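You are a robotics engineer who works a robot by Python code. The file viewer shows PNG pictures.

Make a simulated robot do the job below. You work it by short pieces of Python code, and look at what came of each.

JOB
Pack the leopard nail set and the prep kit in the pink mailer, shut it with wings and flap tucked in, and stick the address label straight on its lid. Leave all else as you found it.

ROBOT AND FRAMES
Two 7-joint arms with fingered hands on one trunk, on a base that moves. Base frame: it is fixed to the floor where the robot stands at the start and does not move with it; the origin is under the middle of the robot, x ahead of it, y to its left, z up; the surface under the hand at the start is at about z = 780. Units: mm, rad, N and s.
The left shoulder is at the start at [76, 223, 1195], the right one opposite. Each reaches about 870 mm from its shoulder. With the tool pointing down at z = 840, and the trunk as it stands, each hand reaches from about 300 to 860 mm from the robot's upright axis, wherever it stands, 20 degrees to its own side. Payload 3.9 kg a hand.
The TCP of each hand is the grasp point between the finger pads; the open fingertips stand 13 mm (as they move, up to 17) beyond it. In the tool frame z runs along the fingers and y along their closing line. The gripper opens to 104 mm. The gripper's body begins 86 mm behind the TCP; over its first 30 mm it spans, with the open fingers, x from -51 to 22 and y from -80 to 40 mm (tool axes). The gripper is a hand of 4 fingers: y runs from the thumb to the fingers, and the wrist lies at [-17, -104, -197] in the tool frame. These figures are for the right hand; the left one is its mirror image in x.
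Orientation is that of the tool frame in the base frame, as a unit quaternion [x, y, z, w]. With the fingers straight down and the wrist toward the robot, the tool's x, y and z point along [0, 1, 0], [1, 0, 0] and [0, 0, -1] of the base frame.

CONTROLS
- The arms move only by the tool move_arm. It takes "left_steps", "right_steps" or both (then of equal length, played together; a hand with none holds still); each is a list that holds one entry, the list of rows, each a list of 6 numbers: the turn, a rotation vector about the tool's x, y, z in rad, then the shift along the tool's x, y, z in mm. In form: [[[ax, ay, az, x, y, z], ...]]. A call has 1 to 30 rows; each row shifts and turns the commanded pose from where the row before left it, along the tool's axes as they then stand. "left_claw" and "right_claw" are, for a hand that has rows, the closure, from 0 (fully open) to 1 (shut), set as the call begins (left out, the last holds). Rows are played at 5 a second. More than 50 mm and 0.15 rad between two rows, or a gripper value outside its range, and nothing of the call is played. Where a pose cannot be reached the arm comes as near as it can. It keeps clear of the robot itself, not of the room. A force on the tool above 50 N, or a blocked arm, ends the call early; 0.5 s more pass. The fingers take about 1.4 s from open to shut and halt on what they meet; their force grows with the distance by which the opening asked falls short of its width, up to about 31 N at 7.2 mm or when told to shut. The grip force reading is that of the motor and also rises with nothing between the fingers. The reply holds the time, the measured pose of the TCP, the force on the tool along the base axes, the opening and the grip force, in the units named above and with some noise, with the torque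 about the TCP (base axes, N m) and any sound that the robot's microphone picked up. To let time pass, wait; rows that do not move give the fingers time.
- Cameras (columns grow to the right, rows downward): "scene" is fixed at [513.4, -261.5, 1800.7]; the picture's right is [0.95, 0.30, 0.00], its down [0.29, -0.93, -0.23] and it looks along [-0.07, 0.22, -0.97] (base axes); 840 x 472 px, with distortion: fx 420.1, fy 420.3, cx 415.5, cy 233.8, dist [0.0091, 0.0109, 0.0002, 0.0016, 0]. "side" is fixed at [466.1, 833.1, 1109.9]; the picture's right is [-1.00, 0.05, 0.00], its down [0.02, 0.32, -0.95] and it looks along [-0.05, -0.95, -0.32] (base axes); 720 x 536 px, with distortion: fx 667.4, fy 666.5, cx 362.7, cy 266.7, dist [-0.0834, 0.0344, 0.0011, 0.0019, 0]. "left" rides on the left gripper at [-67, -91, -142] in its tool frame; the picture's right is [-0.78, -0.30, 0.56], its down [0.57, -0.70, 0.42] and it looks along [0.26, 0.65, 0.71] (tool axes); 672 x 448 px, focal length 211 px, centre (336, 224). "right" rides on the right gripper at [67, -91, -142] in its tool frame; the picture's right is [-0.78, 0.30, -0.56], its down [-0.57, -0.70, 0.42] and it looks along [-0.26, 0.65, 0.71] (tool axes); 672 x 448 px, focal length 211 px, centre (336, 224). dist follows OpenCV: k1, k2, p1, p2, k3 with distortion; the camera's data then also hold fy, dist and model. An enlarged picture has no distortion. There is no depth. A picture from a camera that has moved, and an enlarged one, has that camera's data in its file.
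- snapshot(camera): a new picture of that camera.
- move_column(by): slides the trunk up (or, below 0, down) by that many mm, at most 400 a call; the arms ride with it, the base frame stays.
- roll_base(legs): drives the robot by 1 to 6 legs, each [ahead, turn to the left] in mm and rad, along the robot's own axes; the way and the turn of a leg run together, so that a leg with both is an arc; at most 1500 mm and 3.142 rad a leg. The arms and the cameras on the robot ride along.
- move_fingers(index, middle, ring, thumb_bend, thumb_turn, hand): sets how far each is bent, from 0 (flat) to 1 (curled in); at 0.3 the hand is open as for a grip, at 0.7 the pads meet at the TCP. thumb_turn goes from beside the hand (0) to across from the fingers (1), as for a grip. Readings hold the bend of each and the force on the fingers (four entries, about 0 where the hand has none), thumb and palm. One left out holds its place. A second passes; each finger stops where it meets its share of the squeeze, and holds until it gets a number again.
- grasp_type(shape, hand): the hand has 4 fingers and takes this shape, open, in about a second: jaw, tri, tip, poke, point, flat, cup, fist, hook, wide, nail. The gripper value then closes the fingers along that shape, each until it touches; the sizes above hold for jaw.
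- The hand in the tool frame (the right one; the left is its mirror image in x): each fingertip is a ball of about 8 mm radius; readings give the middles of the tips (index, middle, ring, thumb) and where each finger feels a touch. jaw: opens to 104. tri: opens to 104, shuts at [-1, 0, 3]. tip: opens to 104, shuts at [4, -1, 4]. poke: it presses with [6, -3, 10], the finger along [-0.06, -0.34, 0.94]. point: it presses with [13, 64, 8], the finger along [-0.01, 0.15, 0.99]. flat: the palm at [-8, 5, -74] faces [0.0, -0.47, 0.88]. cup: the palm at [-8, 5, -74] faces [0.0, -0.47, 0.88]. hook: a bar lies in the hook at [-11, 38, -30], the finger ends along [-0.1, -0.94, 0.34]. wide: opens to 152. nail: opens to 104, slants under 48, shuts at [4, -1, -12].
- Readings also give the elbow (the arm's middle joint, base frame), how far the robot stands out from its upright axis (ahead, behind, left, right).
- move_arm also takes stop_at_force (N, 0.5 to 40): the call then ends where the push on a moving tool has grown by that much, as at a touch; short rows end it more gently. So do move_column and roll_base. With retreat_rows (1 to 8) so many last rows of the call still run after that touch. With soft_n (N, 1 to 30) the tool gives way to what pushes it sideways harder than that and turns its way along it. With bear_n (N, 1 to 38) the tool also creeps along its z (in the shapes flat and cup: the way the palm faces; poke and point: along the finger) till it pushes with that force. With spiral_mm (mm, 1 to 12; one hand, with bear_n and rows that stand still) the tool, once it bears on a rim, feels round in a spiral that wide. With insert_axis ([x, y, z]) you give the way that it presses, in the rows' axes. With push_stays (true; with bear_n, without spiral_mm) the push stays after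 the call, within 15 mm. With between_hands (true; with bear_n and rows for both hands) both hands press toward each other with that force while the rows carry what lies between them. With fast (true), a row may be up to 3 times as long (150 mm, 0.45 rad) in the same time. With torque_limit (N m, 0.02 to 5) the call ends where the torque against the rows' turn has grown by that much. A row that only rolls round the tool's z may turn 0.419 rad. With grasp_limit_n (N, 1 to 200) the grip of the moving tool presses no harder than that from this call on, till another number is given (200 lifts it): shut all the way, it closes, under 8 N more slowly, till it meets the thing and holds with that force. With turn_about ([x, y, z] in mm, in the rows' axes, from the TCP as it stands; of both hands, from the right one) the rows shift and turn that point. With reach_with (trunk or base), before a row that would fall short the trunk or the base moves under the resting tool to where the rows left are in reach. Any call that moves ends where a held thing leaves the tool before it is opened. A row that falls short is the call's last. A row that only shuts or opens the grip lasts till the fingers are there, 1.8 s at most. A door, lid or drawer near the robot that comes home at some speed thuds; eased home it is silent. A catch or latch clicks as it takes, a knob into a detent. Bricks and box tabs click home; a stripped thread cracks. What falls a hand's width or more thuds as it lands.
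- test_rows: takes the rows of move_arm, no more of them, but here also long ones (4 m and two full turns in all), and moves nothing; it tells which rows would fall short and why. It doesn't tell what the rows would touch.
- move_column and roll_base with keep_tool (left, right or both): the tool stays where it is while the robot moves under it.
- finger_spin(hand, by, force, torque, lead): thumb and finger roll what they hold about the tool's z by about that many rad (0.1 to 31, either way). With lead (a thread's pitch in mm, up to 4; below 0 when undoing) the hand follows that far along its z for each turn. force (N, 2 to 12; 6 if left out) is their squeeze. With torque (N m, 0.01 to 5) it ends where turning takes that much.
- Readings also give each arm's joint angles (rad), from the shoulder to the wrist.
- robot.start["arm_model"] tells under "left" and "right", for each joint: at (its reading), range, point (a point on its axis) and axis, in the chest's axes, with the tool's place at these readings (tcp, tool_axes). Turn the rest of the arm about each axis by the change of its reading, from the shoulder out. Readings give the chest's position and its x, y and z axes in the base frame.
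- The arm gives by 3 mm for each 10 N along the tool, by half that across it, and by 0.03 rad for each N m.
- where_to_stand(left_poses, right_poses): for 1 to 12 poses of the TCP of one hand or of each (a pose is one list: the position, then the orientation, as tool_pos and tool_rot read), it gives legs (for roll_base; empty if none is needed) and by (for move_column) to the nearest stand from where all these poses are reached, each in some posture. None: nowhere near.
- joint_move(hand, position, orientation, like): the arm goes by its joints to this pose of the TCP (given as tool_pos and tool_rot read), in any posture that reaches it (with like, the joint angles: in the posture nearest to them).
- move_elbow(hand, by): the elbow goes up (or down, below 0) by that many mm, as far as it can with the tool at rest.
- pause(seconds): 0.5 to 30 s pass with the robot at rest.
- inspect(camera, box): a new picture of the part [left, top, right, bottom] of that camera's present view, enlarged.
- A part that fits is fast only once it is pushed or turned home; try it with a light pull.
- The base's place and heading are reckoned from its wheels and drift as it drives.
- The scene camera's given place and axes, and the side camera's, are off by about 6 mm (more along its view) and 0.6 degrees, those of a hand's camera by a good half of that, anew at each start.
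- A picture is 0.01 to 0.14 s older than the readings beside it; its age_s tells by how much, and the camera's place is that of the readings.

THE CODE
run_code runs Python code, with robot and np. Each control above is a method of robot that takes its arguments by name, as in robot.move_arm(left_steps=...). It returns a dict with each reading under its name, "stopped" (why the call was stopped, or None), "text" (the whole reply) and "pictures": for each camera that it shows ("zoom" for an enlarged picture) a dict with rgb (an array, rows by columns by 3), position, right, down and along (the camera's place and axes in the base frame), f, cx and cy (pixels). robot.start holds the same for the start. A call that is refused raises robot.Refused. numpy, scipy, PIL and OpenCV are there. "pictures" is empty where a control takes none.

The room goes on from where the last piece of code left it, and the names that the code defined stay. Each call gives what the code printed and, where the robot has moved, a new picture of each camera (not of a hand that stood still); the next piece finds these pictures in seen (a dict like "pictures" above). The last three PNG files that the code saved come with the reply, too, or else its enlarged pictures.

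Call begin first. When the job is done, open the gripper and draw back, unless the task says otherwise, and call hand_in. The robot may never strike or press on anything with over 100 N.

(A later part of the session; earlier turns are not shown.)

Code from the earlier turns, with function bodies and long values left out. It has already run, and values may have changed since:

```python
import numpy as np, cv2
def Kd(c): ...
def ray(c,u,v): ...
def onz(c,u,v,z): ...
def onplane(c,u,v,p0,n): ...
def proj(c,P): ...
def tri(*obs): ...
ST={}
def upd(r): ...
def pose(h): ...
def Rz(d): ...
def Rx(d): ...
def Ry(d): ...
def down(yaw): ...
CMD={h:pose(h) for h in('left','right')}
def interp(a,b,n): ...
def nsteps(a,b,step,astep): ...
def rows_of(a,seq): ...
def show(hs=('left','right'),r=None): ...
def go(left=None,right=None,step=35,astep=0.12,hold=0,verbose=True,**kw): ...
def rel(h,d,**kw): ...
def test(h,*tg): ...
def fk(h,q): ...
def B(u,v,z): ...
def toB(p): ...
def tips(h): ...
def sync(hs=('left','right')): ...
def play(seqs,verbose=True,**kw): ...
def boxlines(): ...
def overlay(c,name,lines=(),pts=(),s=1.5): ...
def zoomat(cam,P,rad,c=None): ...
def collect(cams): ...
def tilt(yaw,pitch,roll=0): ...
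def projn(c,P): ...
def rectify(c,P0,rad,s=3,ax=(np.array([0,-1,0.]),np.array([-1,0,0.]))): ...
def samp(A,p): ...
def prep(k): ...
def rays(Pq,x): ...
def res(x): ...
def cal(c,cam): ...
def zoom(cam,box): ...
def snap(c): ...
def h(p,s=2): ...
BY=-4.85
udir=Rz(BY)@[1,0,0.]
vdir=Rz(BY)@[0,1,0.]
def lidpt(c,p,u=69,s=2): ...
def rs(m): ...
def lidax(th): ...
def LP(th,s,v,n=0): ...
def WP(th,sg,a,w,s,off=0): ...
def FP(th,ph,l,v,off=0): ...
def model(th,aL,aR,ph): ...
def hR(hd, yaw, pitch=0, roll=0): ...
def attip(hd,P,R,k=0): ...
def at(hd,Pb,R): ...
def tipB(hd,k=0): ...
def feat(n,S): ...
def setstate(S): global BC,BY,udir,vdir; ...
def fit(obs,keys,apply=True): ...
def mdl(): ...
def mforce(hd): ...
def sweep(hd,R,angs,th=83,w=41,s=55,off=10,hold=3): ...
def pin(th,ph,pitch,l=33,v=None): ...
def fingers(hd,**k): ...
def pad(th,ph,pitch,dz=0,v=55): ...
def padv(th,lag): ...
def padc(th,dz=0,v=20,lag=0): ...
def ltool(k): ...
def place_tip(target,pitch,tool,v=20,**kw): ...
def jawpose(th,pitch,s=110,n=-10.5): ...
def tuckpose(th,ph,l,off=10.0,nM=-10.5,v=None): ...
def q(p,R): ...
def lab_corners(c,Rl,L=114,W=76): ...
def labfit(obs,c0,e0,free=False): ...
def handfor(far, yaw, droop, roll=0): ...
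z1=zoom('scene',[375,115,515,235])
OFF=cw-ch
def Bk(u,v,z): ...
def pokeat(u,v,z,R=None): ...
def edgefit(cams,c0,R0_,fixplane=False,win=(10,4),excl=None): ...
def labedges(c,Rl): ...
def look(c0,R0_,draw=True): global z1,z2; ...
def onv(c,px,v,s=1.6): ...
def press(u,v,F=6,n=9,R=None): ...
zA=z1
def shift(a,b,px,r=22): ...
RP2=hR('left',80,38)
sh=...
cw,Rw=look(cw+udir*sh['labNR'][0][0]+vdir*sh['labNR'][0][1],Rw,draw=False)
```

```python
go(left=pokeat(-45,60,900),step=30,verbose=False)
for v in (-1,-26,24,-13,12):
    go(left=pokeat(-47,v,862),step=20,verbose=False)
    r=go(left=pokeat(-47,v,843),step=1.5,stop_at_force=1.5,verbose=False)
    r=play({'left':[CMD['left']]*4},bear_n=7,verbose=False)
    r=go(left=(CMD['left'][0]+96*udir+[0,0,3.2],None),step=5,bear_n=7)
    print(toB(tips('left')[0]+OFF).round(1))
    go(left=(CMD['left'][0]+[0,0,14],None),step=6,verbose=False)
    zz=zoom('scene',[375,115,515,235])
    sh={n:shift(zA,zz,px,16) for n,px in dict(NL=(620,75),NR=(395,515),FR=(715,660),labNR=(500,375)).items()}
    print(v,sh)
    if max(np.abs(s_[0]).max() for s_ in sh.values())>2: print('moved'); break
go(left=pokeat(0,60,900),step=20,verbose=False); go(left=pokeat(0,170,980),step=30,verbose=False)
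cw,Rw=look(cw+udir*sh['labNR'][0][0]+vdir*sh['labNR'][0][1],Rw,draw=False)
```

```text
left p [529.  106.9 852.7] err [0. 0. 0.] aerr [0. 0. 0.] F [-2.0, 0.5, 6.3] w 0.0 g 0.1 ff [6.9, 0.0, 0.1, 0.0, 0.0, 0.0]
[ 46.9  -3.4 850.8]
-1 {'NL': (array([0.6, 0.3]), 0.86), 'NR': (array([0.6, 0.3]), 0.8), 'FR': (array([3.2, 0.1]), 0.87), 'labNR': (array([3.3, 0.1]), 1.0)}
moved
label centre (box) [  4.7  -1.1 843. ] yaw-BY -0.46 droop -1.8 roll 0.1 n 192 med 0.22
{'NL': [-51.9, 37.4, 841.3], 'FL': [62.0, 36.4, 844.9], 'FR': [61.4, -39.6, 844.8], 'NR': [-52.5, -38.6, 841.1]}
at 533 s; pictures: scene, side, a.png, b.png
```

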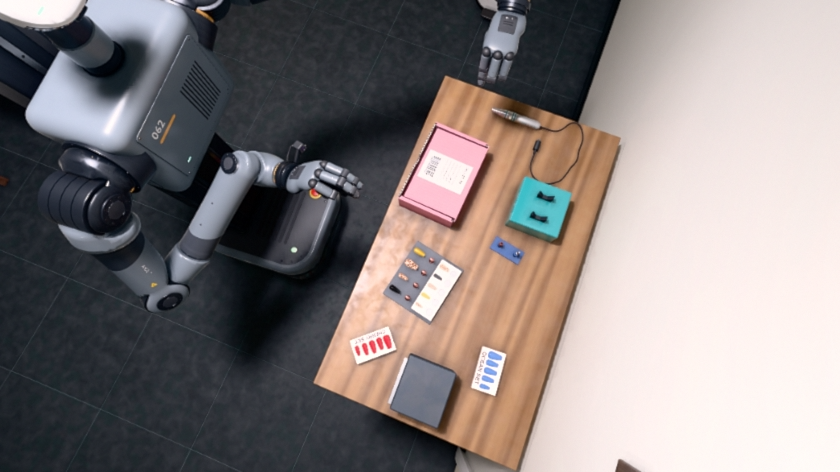

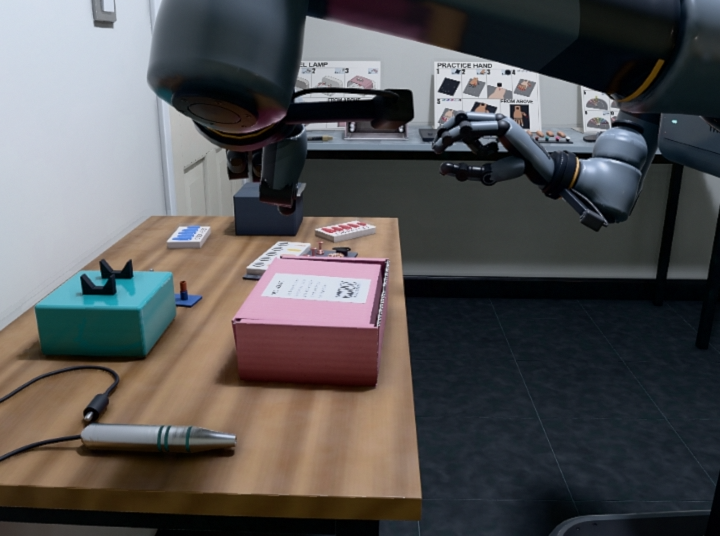

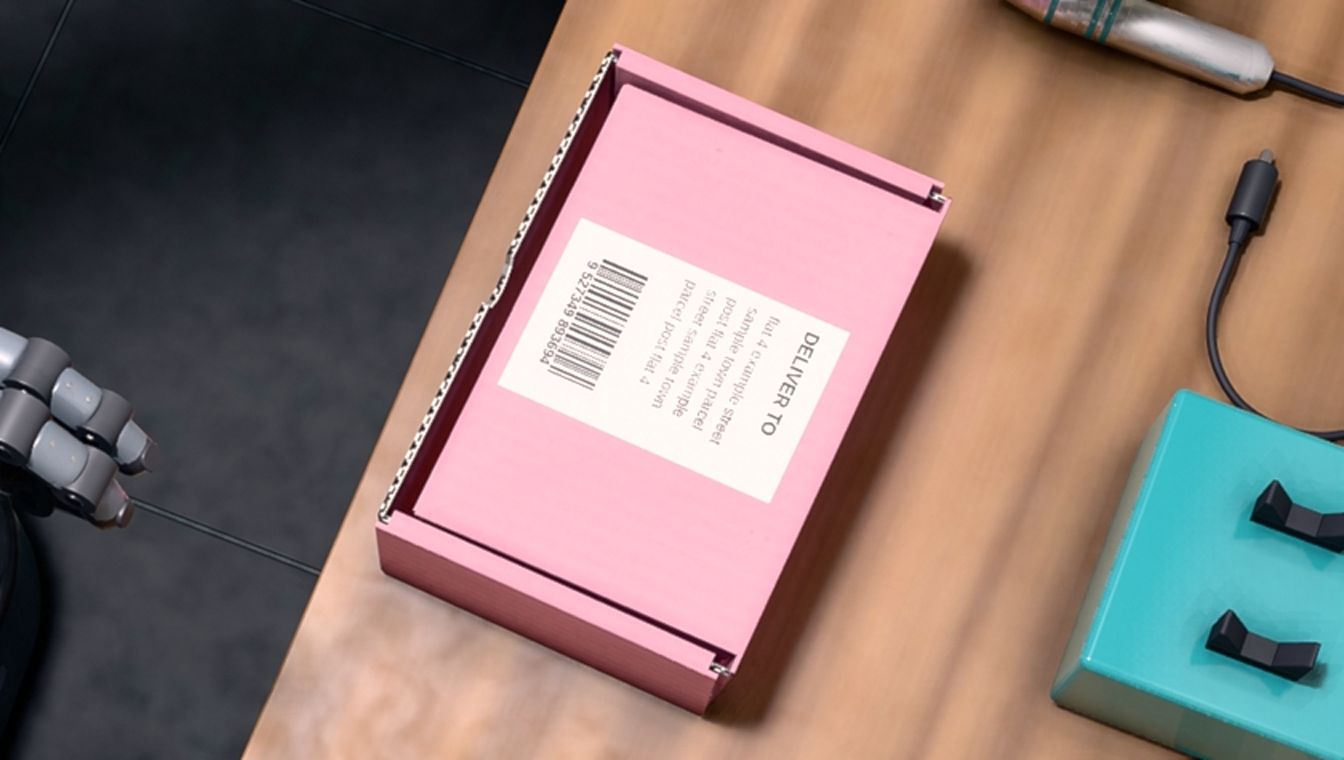

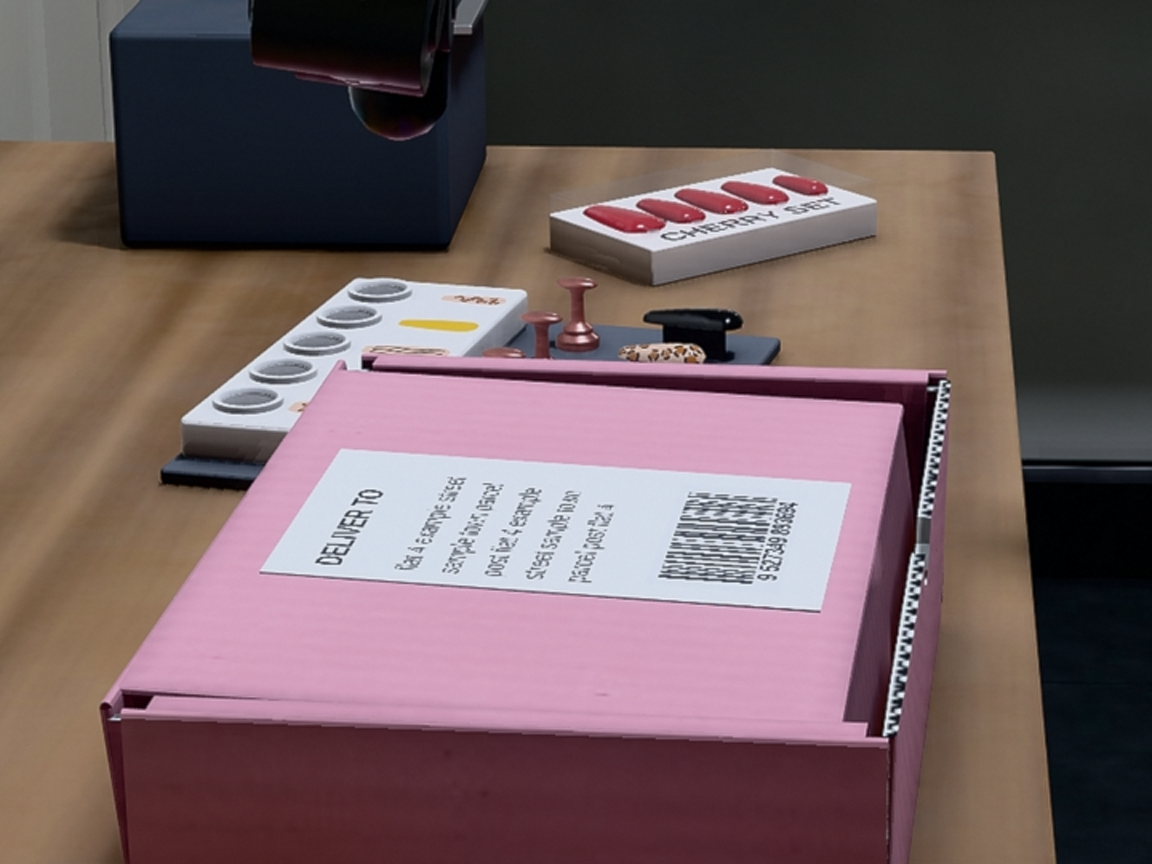

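```python
def stroke(v,u0=50,u1=-45,F=7):
    zt=844.8-(58-u0)*0.035+8
    go(left=pokeat(u0,v,zt+12),step=20,verbose=False)
    r=go(left=pokeat(u0,v,zt-6),step=1.5,stop_at_force=1.5,verbose=False)
    r=play({'left':[CMD['left']]*4},bear_n=F,verbose=False)
    r=go(left=(CMD['left'][0]+(u1-u0)*(udir+[0,0,0.033]),None),step=5,bear_n=F)
    print(toB(tips('left')[0]+OFF).round(1))
    go(left=(CMD['left'][0]+[0,0,16],None),step=6,verbose=False)
go(left=pokeat(45,60,900),step=30,verbose=False)
stroke(-1)
go(left=pokeat(0,60,900),step=20,verbose=False); go(left=pokeat(0,170,980),step=30,verbose=False)
cw,Rw=look(cw-udir*2,Rw,draw=False)
for n,px in dict(NL=(620,75),NR=(395,515),FR=(715,660),FL=(930,195),labNR=(500,375),labFL=(835,335)).items(): print(n,shift(zA,z1,px,16))
```

```text
left p [443.4 123.1 850.4] err [0. 0. 0.] aerr [0. 0. 0.] F [2.2, 1.1, 6.4] w 0.0 g 0.1 ff [6.5, 0.0, 0.0, 0.1, 0.0, 0.1]
[-40.8   2.4 847.9]
label centre (box) [  4.6  -1.1 843. ] yaw-BY -0.47 droop -1.8 roll 0.1 n 192 med 0.22
{'NL': [-52.0, 37.4, 841.3], 'FL': [61.9, 36.4, 844.9], 'FR': [61.3, -39.6, 844.8], 'NR': [-52.6, -38.6, 841.1]}
NL (array([0.6, 0.3]), 0.85)
NR (array([0.6, 0.3]), 0.79)
FR (array([ 2.7, -0.1]), 0.88)
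FL (array([ 1.4, -0.1]), 0.84)
labNR (array([3.3, 0.1]), 0.99)
labFL (array([3.3, 0.1]), 0.98)
at 548 s; pictures: scene, left, side, a.png, b.png
```

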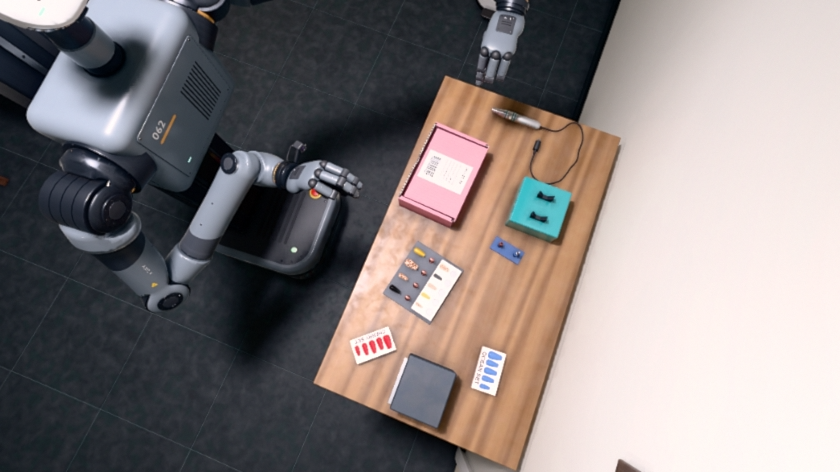

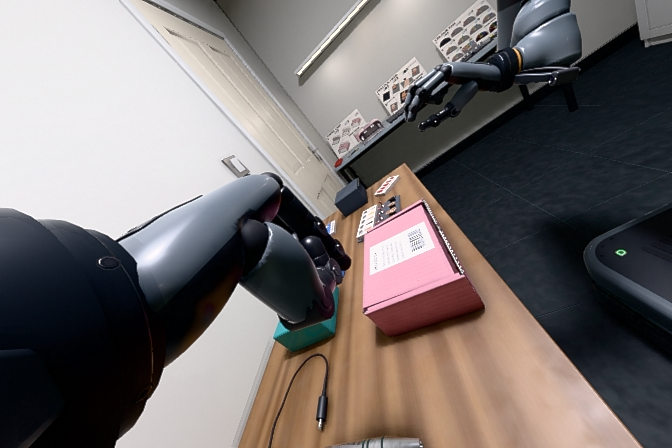

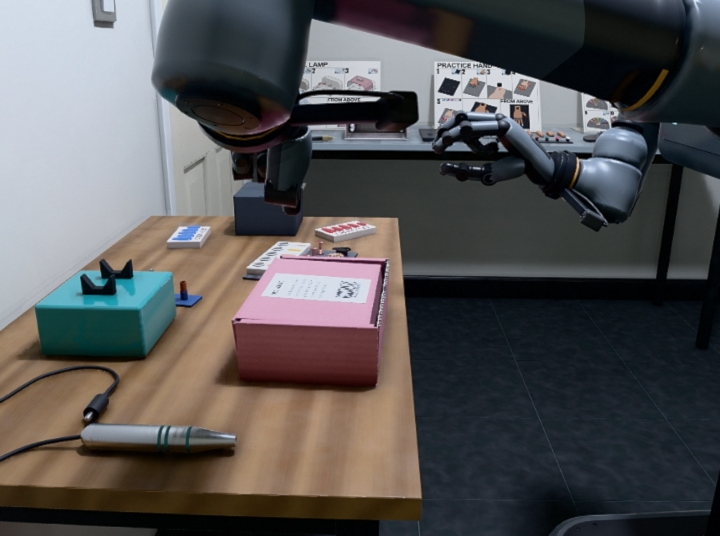

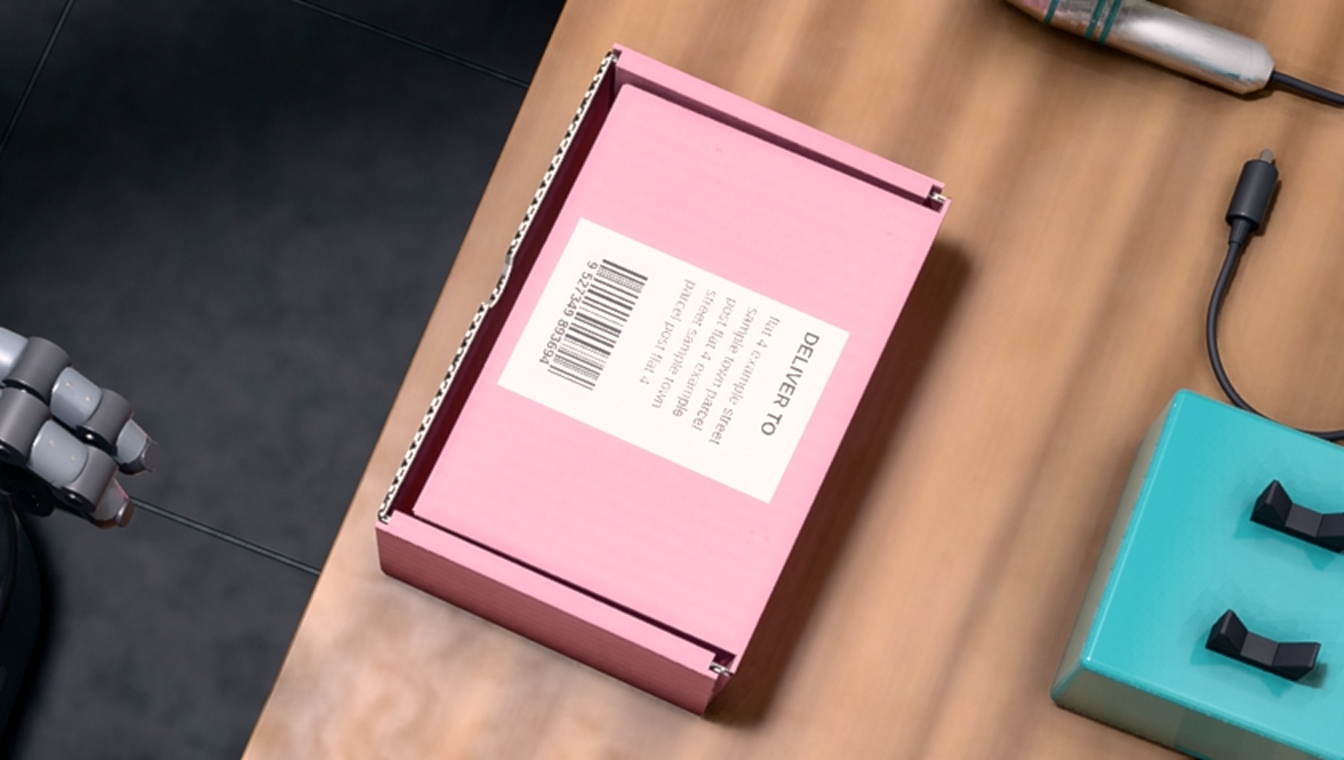

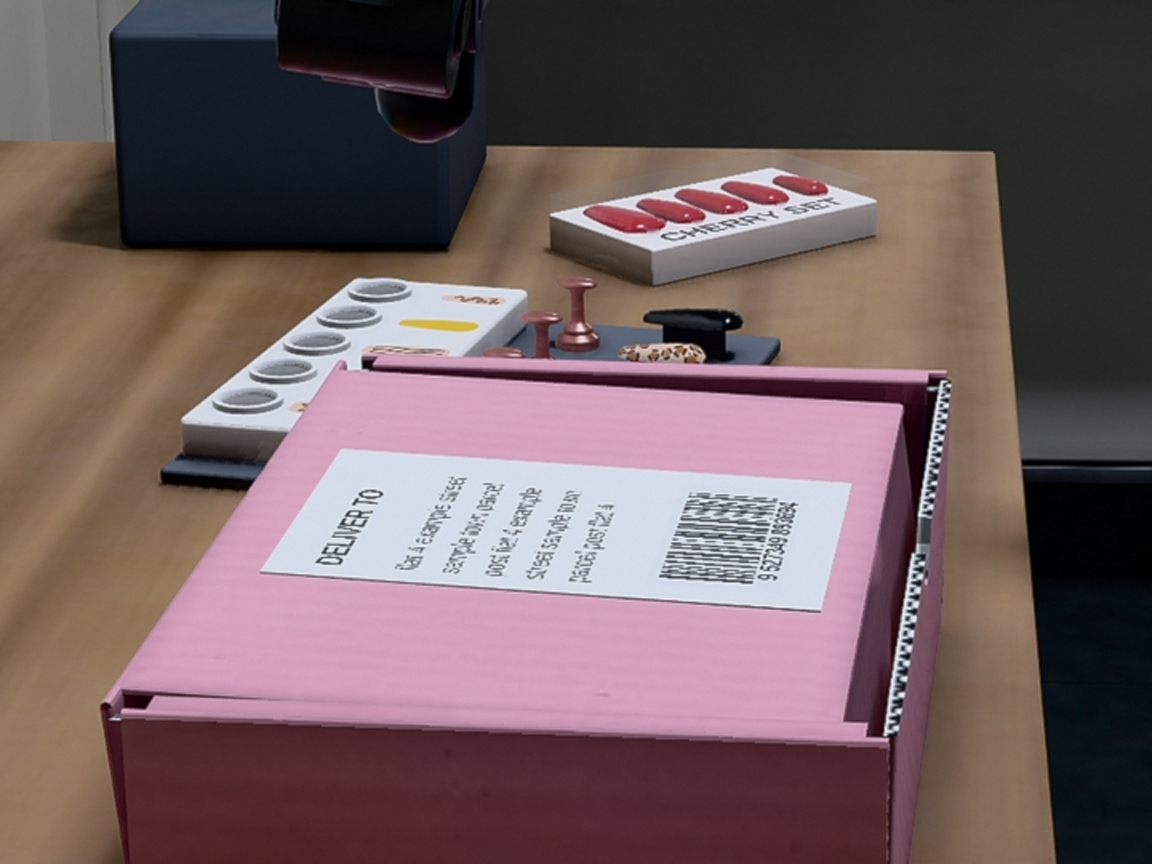

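```python
upd(robot.grasp_type(shape='poke',hand='right')); 
fingers('right',middle=0.71); sync(['right'])
ft=np.array(ST['right_fingertips']); PR=(ft[0]+ft[1])/2
RF=hR('right',0,62)
print((ft@RF.T)@Rz(BY))
def frontat(u,v,z,R=None):
    R=RF if R is None else R
    return (Bk(u,v,z)-R@PR,R)
ra=test('right',frontat(-130,0,900),frontat(-110,0,826),frontat(-78,0,826),frontat(-45,0,826))
rb=test('left',pokeat(90,60,900),pokeat(90,0,870),pokeat(90,0,836),pokeat(76,0,836))
if 'every row' in ra['text'] and 'every row' in rb['text']:
    go(right=frontat(-130,0,900),left=pokeat(90,60,900),step=25)
    go(right=frontat(-110,0,826),left=pokeat(92,0,870),step=20)
    go(right=frontat(-90,0,826),left=pokeat(92,0,837),step=6,stop_at_force=3,hold=1)
    print(toB(tips('left')[0]+OFF),[toB(t+OFF).round(1) for t in tips('right')])
z1=zoom('scene',[375,115,515,235]); z2=zoom('side',[195,230,425,400])
overlay(z1,'a.png',s=1.6); overlay(z2,'b.png',s=1.6)
```

```text
right [0.74, 0.84, 0.95, 1.0, 0.85] [[5.6, -8.6, -0.5], [-11.5, -4.7, -28.6], [-29.7, -7.0, -53.9], [18.0, -1.4, -33.6]]
[[ -4.48   5.6   -7.36]
 [-23.87 -10.7    7.71]
 [-50.88 -29.7   19.12]
 [-30.32  18.    14.54]]
every row is in reach
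right fingertips at the last pose, as now bent (base frame): [[441.0, 128.0, 817.0], [420.0, 114.0, 833.0], [391.0, 99.0, 844.0], [418.0, 142.0, 839.0]]
left hand would fall short: row 1, 2, 3, 4 (row 1: the arm is stretched; short by 62.0 mm and 0.0 rad; the last pose is in reach with the trunk moved by -50.0 mm; with reach_with the robot looks for a place from which the rows are in reach)
left fingertips at the last pose, as now bent (base frame): [[549.0, 103.0, 832.0], [566.0, 129.0, 874.0], [585.0, 137.0, 879.0], [548.0, 126.0, 869.0]]
at 553 s; pictures: scene, side, a.png, b.png
```

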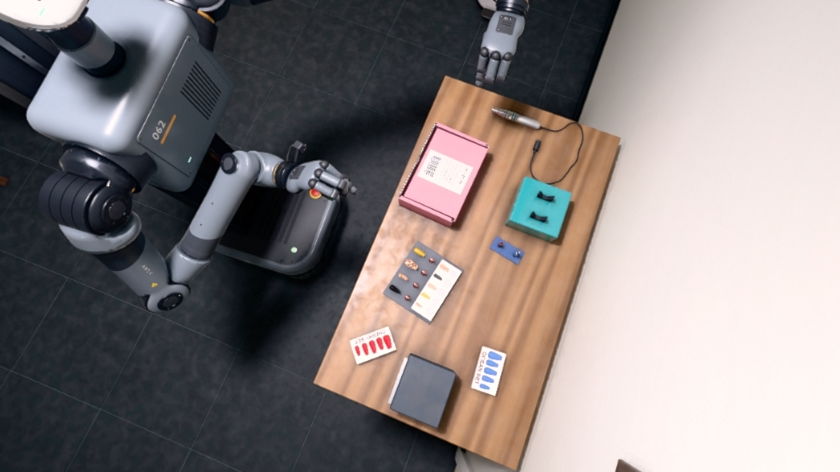

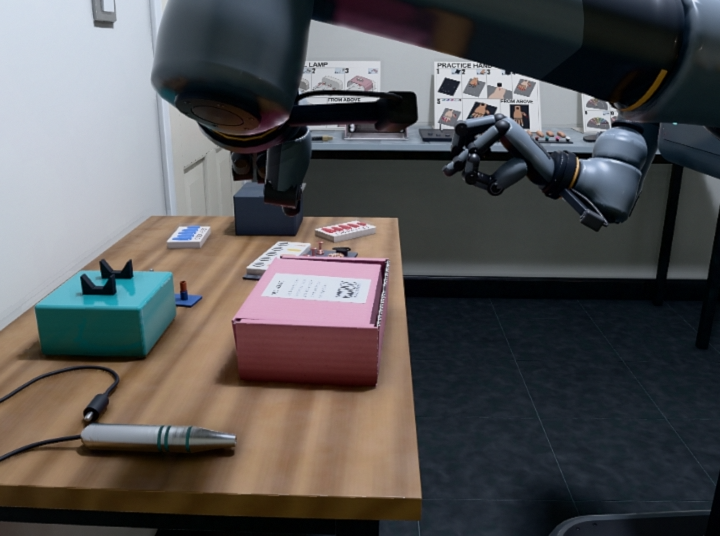

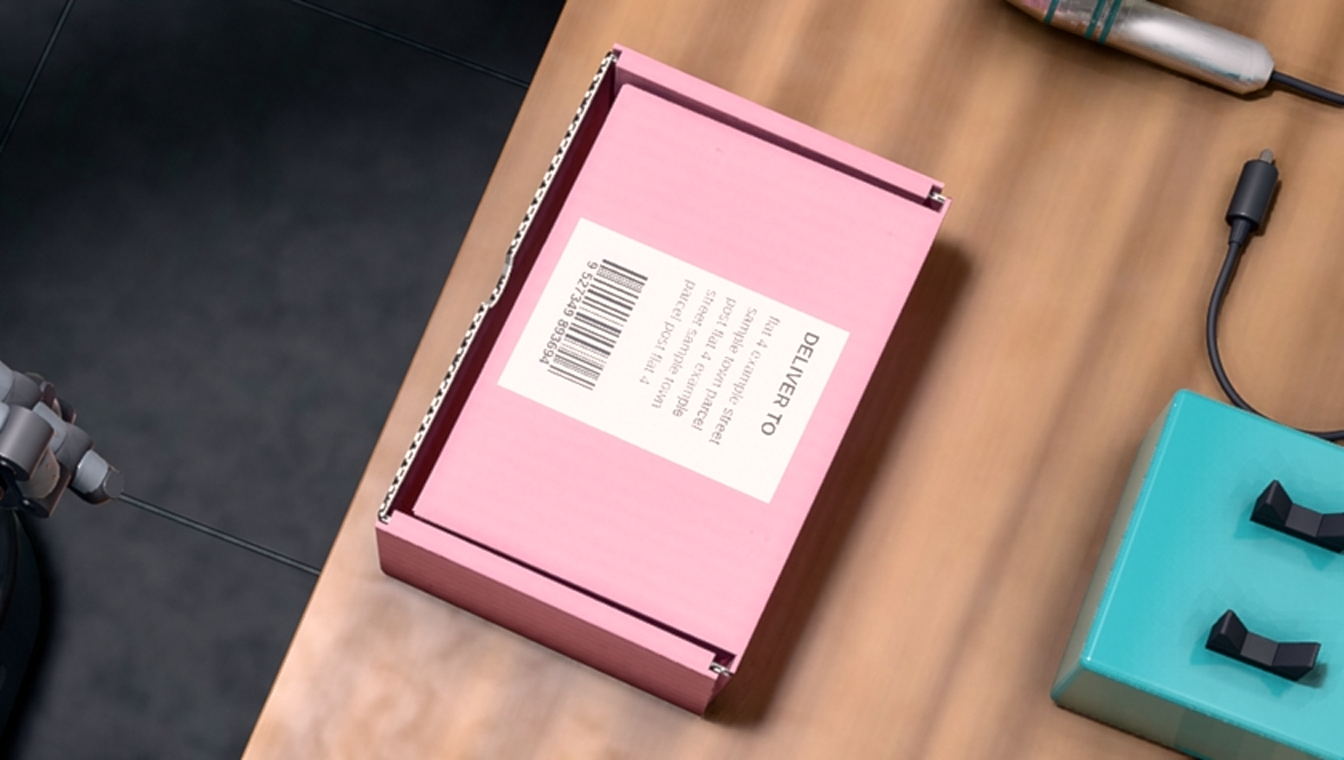

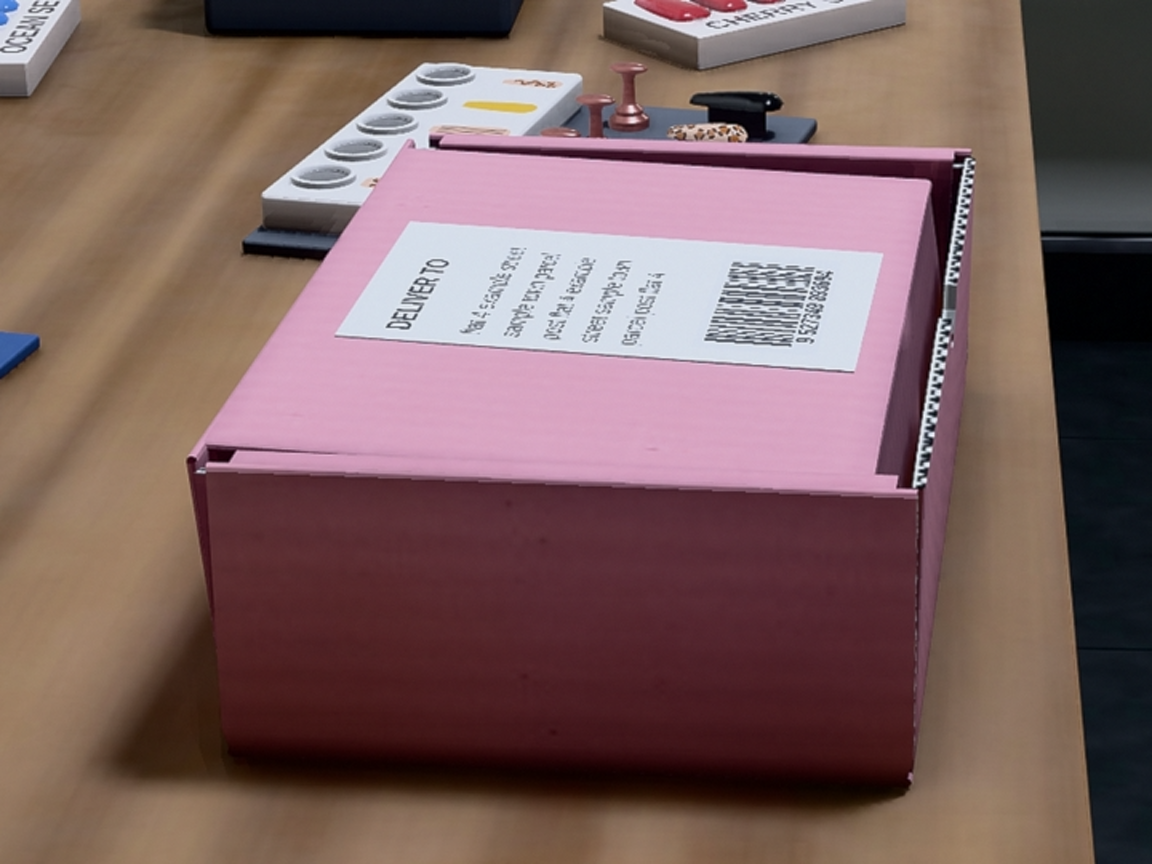

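```python
upd(robot.grasp_type(shape='jaw',hand='right')); upd(robot.pause(seconds=1.0))
upd(robot.grasp_type(shape='poke',hand='right')); upd(robot.pause(seconds=1.5)); sync(['right'])
print(ST['right_fingertips'],ST['right_bend'])
ft=np.array(ST['right_fingertips']); PR=ft[0]
RQ=hR('left',45,20)
ra=test('right',frontat(-130,0,900),frontat(-110,0,824),frontat(-78,0,824),frontat(-45,0,824))
rb=test('left',pokeat(60,100,950,RQ),pokeat(90,0,900,RQ),pokeat(92,0,870,RQ),pokeat(92,0,836,RQ),pokeat(76,0,836,RQ))
if 'every row' in ra['text'] and 'every row' in rb['text']:
    go(right=frontat(-130,0,900),left=pokeat(60,100,950,RQ),step=25)
    go(right=frontat(-110,0,824),left=pokeat(94,0,880,RQ),step=20)
    go(right=frontat(-92,0,824),left=pokeat(94,0,838,RQ),step=5,stop_at_force=3,hold=1)
    print(toB(tips('left')[0]+OFF),[toB(t+OFF).round(1) for t in tips('right')])
z1=zoom('scene',[375,115,515,235]); z2=zoom('side',[195,230,425,400])
overlay(z1,'a.png',s=1.6); overlay(z2,'b.png',s=1.6)
```

```text
[[5.6, -11.6, -2.2], [-10.1, -2.7, -46.4], [-30.3, -6.8, -53.7], [17.1, -2.1, -34.2]] [0.75, 0.93, 0.95, 1.0, 0.85]
every row is in reach
right fingertips at the last pose, as now bent (base frame): [[431.0, 121.0, 822.0], [395.0, 109.0, 851.0], [383.0, 92.0, 851.0], [409.0, 135.0, 846.0]]
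every row is in reach
left fingertips at the last pose, as now bent (base frame): [[549.0, 103.0, 832.0], [552.0, 130.0, 877.0], [563.0, 146.0, 883.0], [538.0, 117.0, 872.0]]
left p [553.4 208.9 947.8] err [-0.9  -2.04 -4.64] aerr [0.2 0.3 0.1] F [-0.6, 0.3, 0.0] w 0.0 g 0.2 ff [0.0, 0.1, 0.0, 0.0, 0.0, 0.0]
right p [353.2 125.9 908.5] err [-0.69 -0.48  0.01] aerr [-0.3 -0.1 -0.3] F [-0.8, 0.4, -1.0] w 0.0 g 0.2 ff [0.0, 0.0, 0.1, 0.1, 0.0, 0.0]
left p [571.2 105.2 878.9] err [-2.76 -1.97 -3.54] aerr [0.1 0.  0. ] F [-0.6, -0.1, -0.5] w 0.0 g 0.0 ff [0.0, 0.1, 0.1, 0.0, 0.0, 0.0]
right p [373.2 123.3 831.9] err [-0.49 -0.28 -0.59] aerr [ 0.1 -0.2 -0. ] F [-0.3, 0.1, 0.6] w 0.0 g 0.0 ff [0.0, 0.1, 0.1, 0.0, 0.0, 0.1]
left p [571.6 105.1 837.1] err [-2.36 -2.07 -3.34] aerr [0.1 0.  0. ] F [0.2, 0.8, 0.2] w 0.0 g 0.1 ff [0.0, 0.0, 0.1, 0.0, 0.1, 0.0]
right p [390.8 121.  832. ] err [-0.72 -0.06 -0.49] aerr [ 0.1 -0.2 -0. ] F [0.5, 0.5, 1.4] w 0.0 g 0.1 ff [0.0, 0.0, 0.0, 0.0, 0.0, 0.1]
[ 91.29  -2.14 834.64] [array([-92.7,  -0.1, 823.5]), array([-127.6,  -15.9,  852. ]), array([-136. ,  -36.1,  851.7]), array([-116.5,   11.3,  846.9])]
at 565 s; pictures: scene, right, left, side, a.png, b.png
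```

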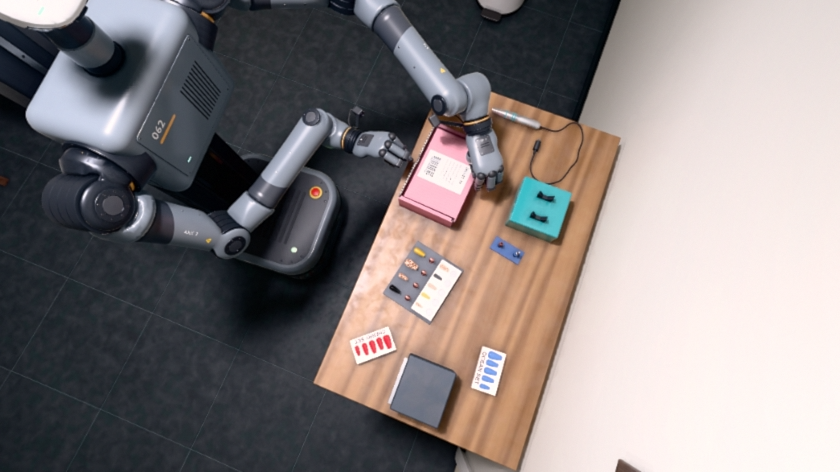

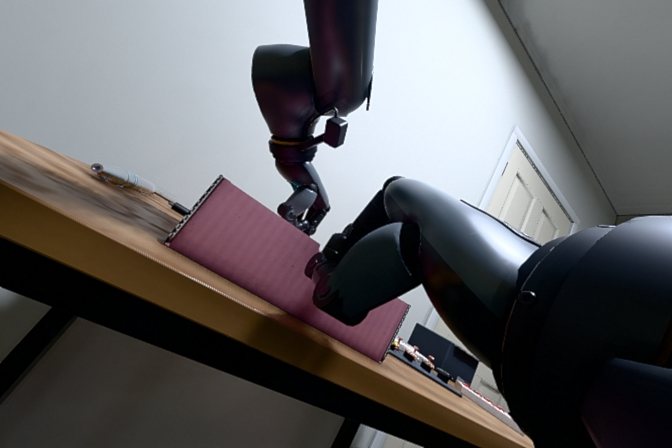

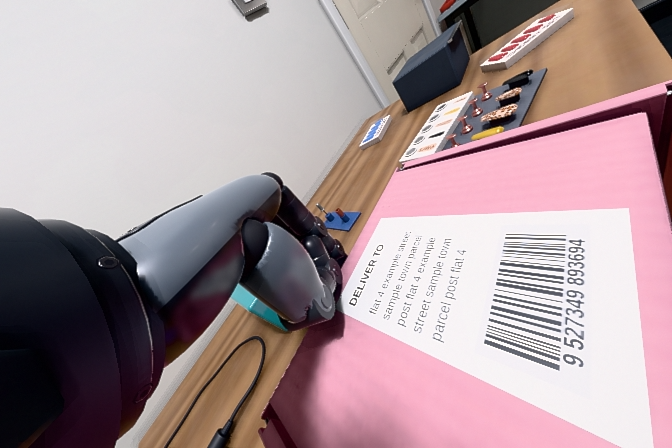

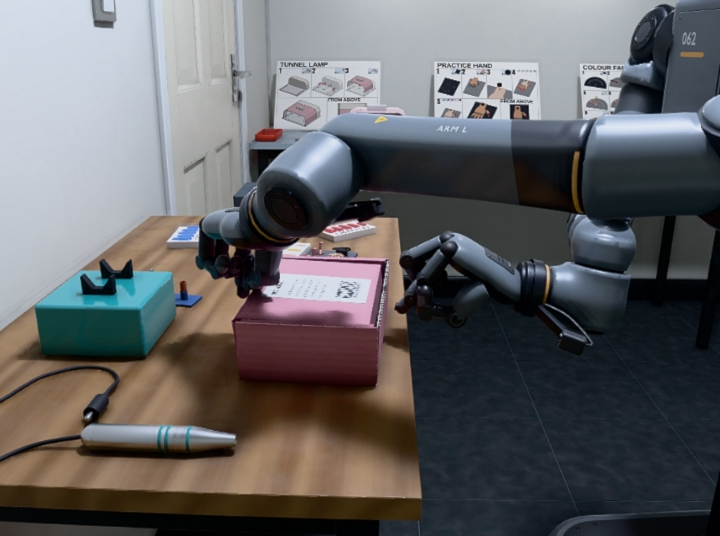

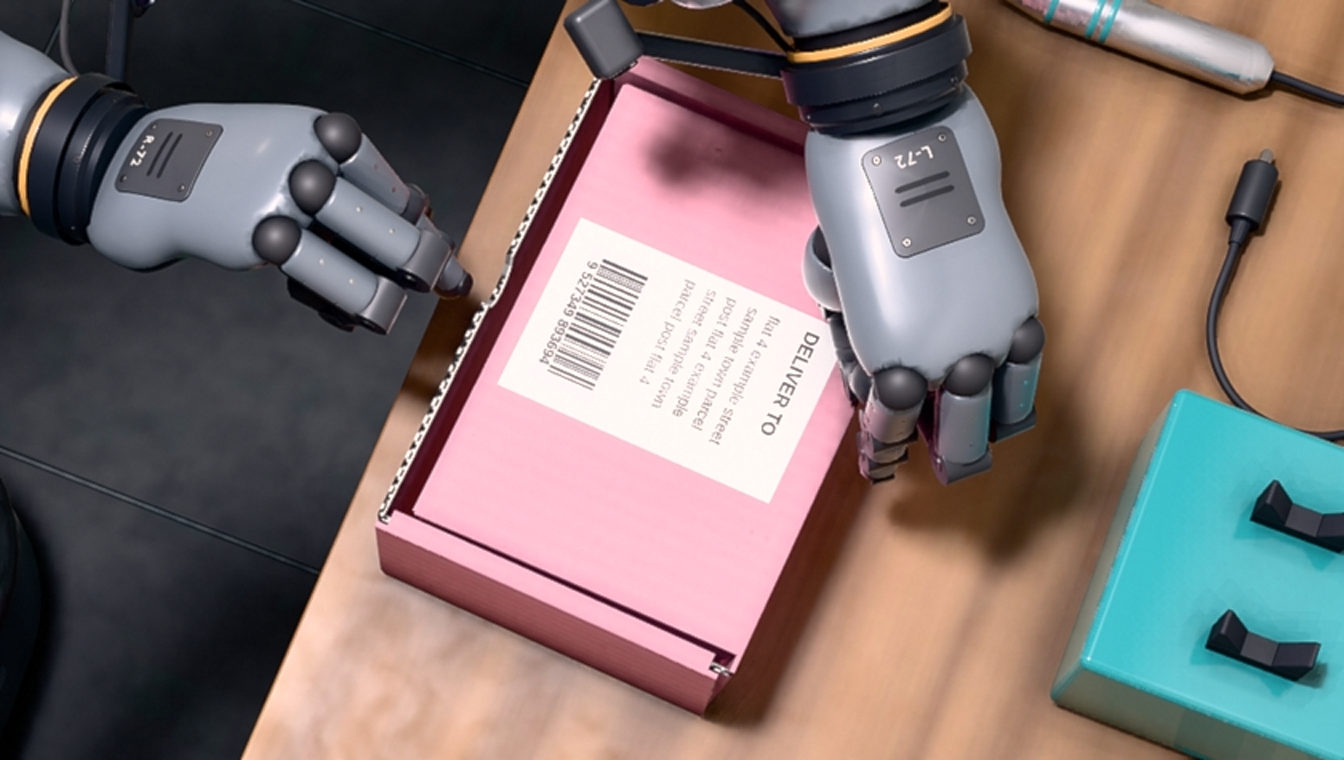

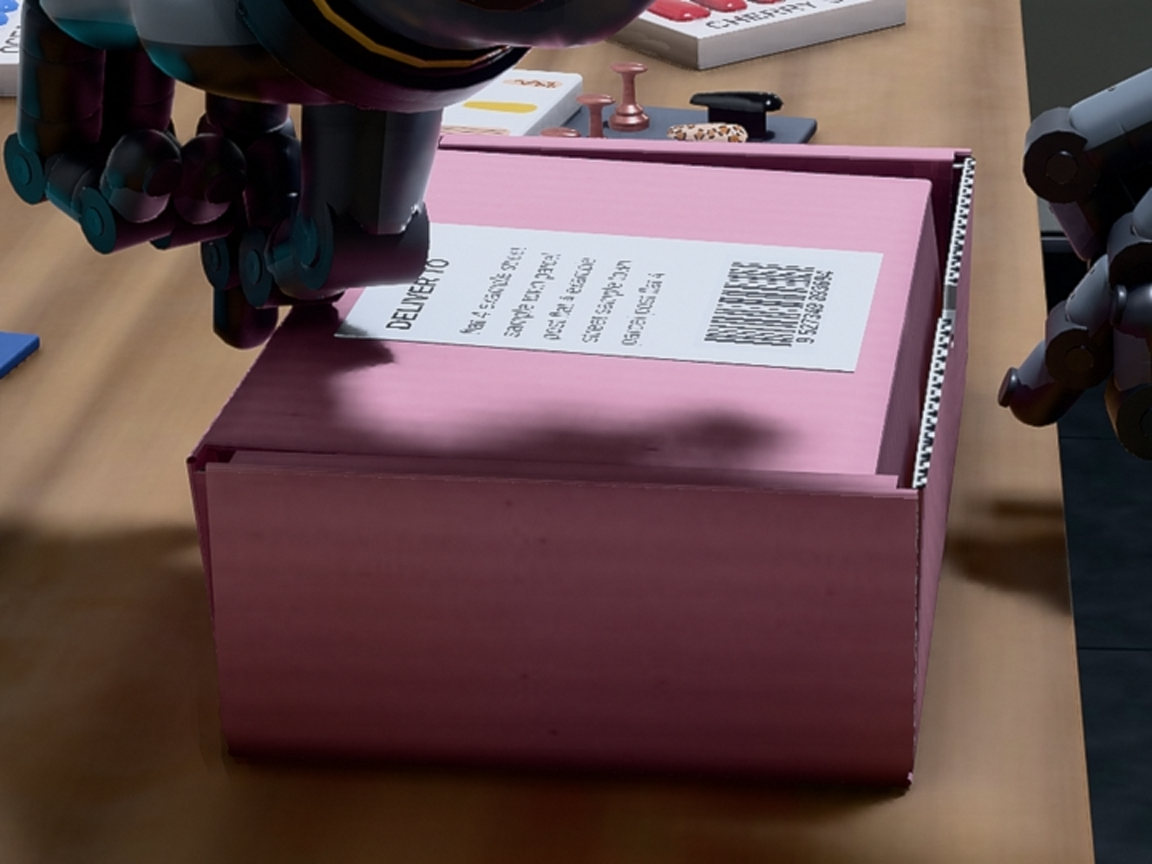

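```python
go(right=frontat(-78.5,0,825),step=3,hold=1)
def gap():
    zz=zoom('scene',[375,115,515,235])
    return {n:shift(zA,zz,px,16)[0].tolist() for n,px in dict(NR=(395,545),notch=(470,345),labNR=(510,375)).items()}
go(left=pokeat(88,1,840,RQ),step=2,hold=1)
print(gap())
for i in range(10):
    go(left=(CMD['left'][0]-1.5*udir,None),step=0.75,hold=2,verbose=False)
    fl,fr=ST['left_finger forces'][0],ST['right_finger forces'][0]
    print(i,toB(tips('left')[0]+OFF).round(1),toB(tips('right')[0]+OFF).round(1),fl,fr,ST['left_force'],gap())
    if max(fl,fr)>5: break
z1=zoom('scene',[375,115,515,235]); z2=zoom('side',[195,230,425,400])
overlay(z1,'a.png',s=1.6); overlay(z2,'b.png',s=1.6)
```

```text
right p [403.8 118.8 831.5] err [-1.08 -0.37 -1.99] aerr [ 0.1 -0.2 -0. ] F [-0.4, 1.0, -0.5] w 0.0 g 0.1 ff [0.3, 0.0, 0.1, 0.0, 0.0, 0.0]
left p [564.3 107.5 837.9] err [-3.86 -1.5  -4.54] aerr [0.1 0.  0. ] F [1.2, 0.2, 0.6] w 0.0 g 0.1 ff [0.9, 0.0, 0.0, 0.0, 0.0, 0.0]
{'NR': [2.7, -0.1], 'notch': [4.8, 21.8], 'labNR': [5.5, -0.3]}
0 [ 84.1   0.5 837.6] [-77.2   1.3 827.3] 4.5 4.6 [4.2, -0.5, -0.2] {'NR': [5.5, 1.2], 'notch': [5.2, -14.1], 'labNR': [6.1, 1.4]}
1 [ 87.7  -1.6 837.2] [-70.6   2.4 834.4] 10.3 10.4 [10.6, -0.3, -0.3] {'NR': [8.2, 5.2], 'notch': [2.5, 4.8], 'labNR': [6.7, 6.0]}
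at 571 s; pictures: scene, right, left, side, a.png, b.png
```

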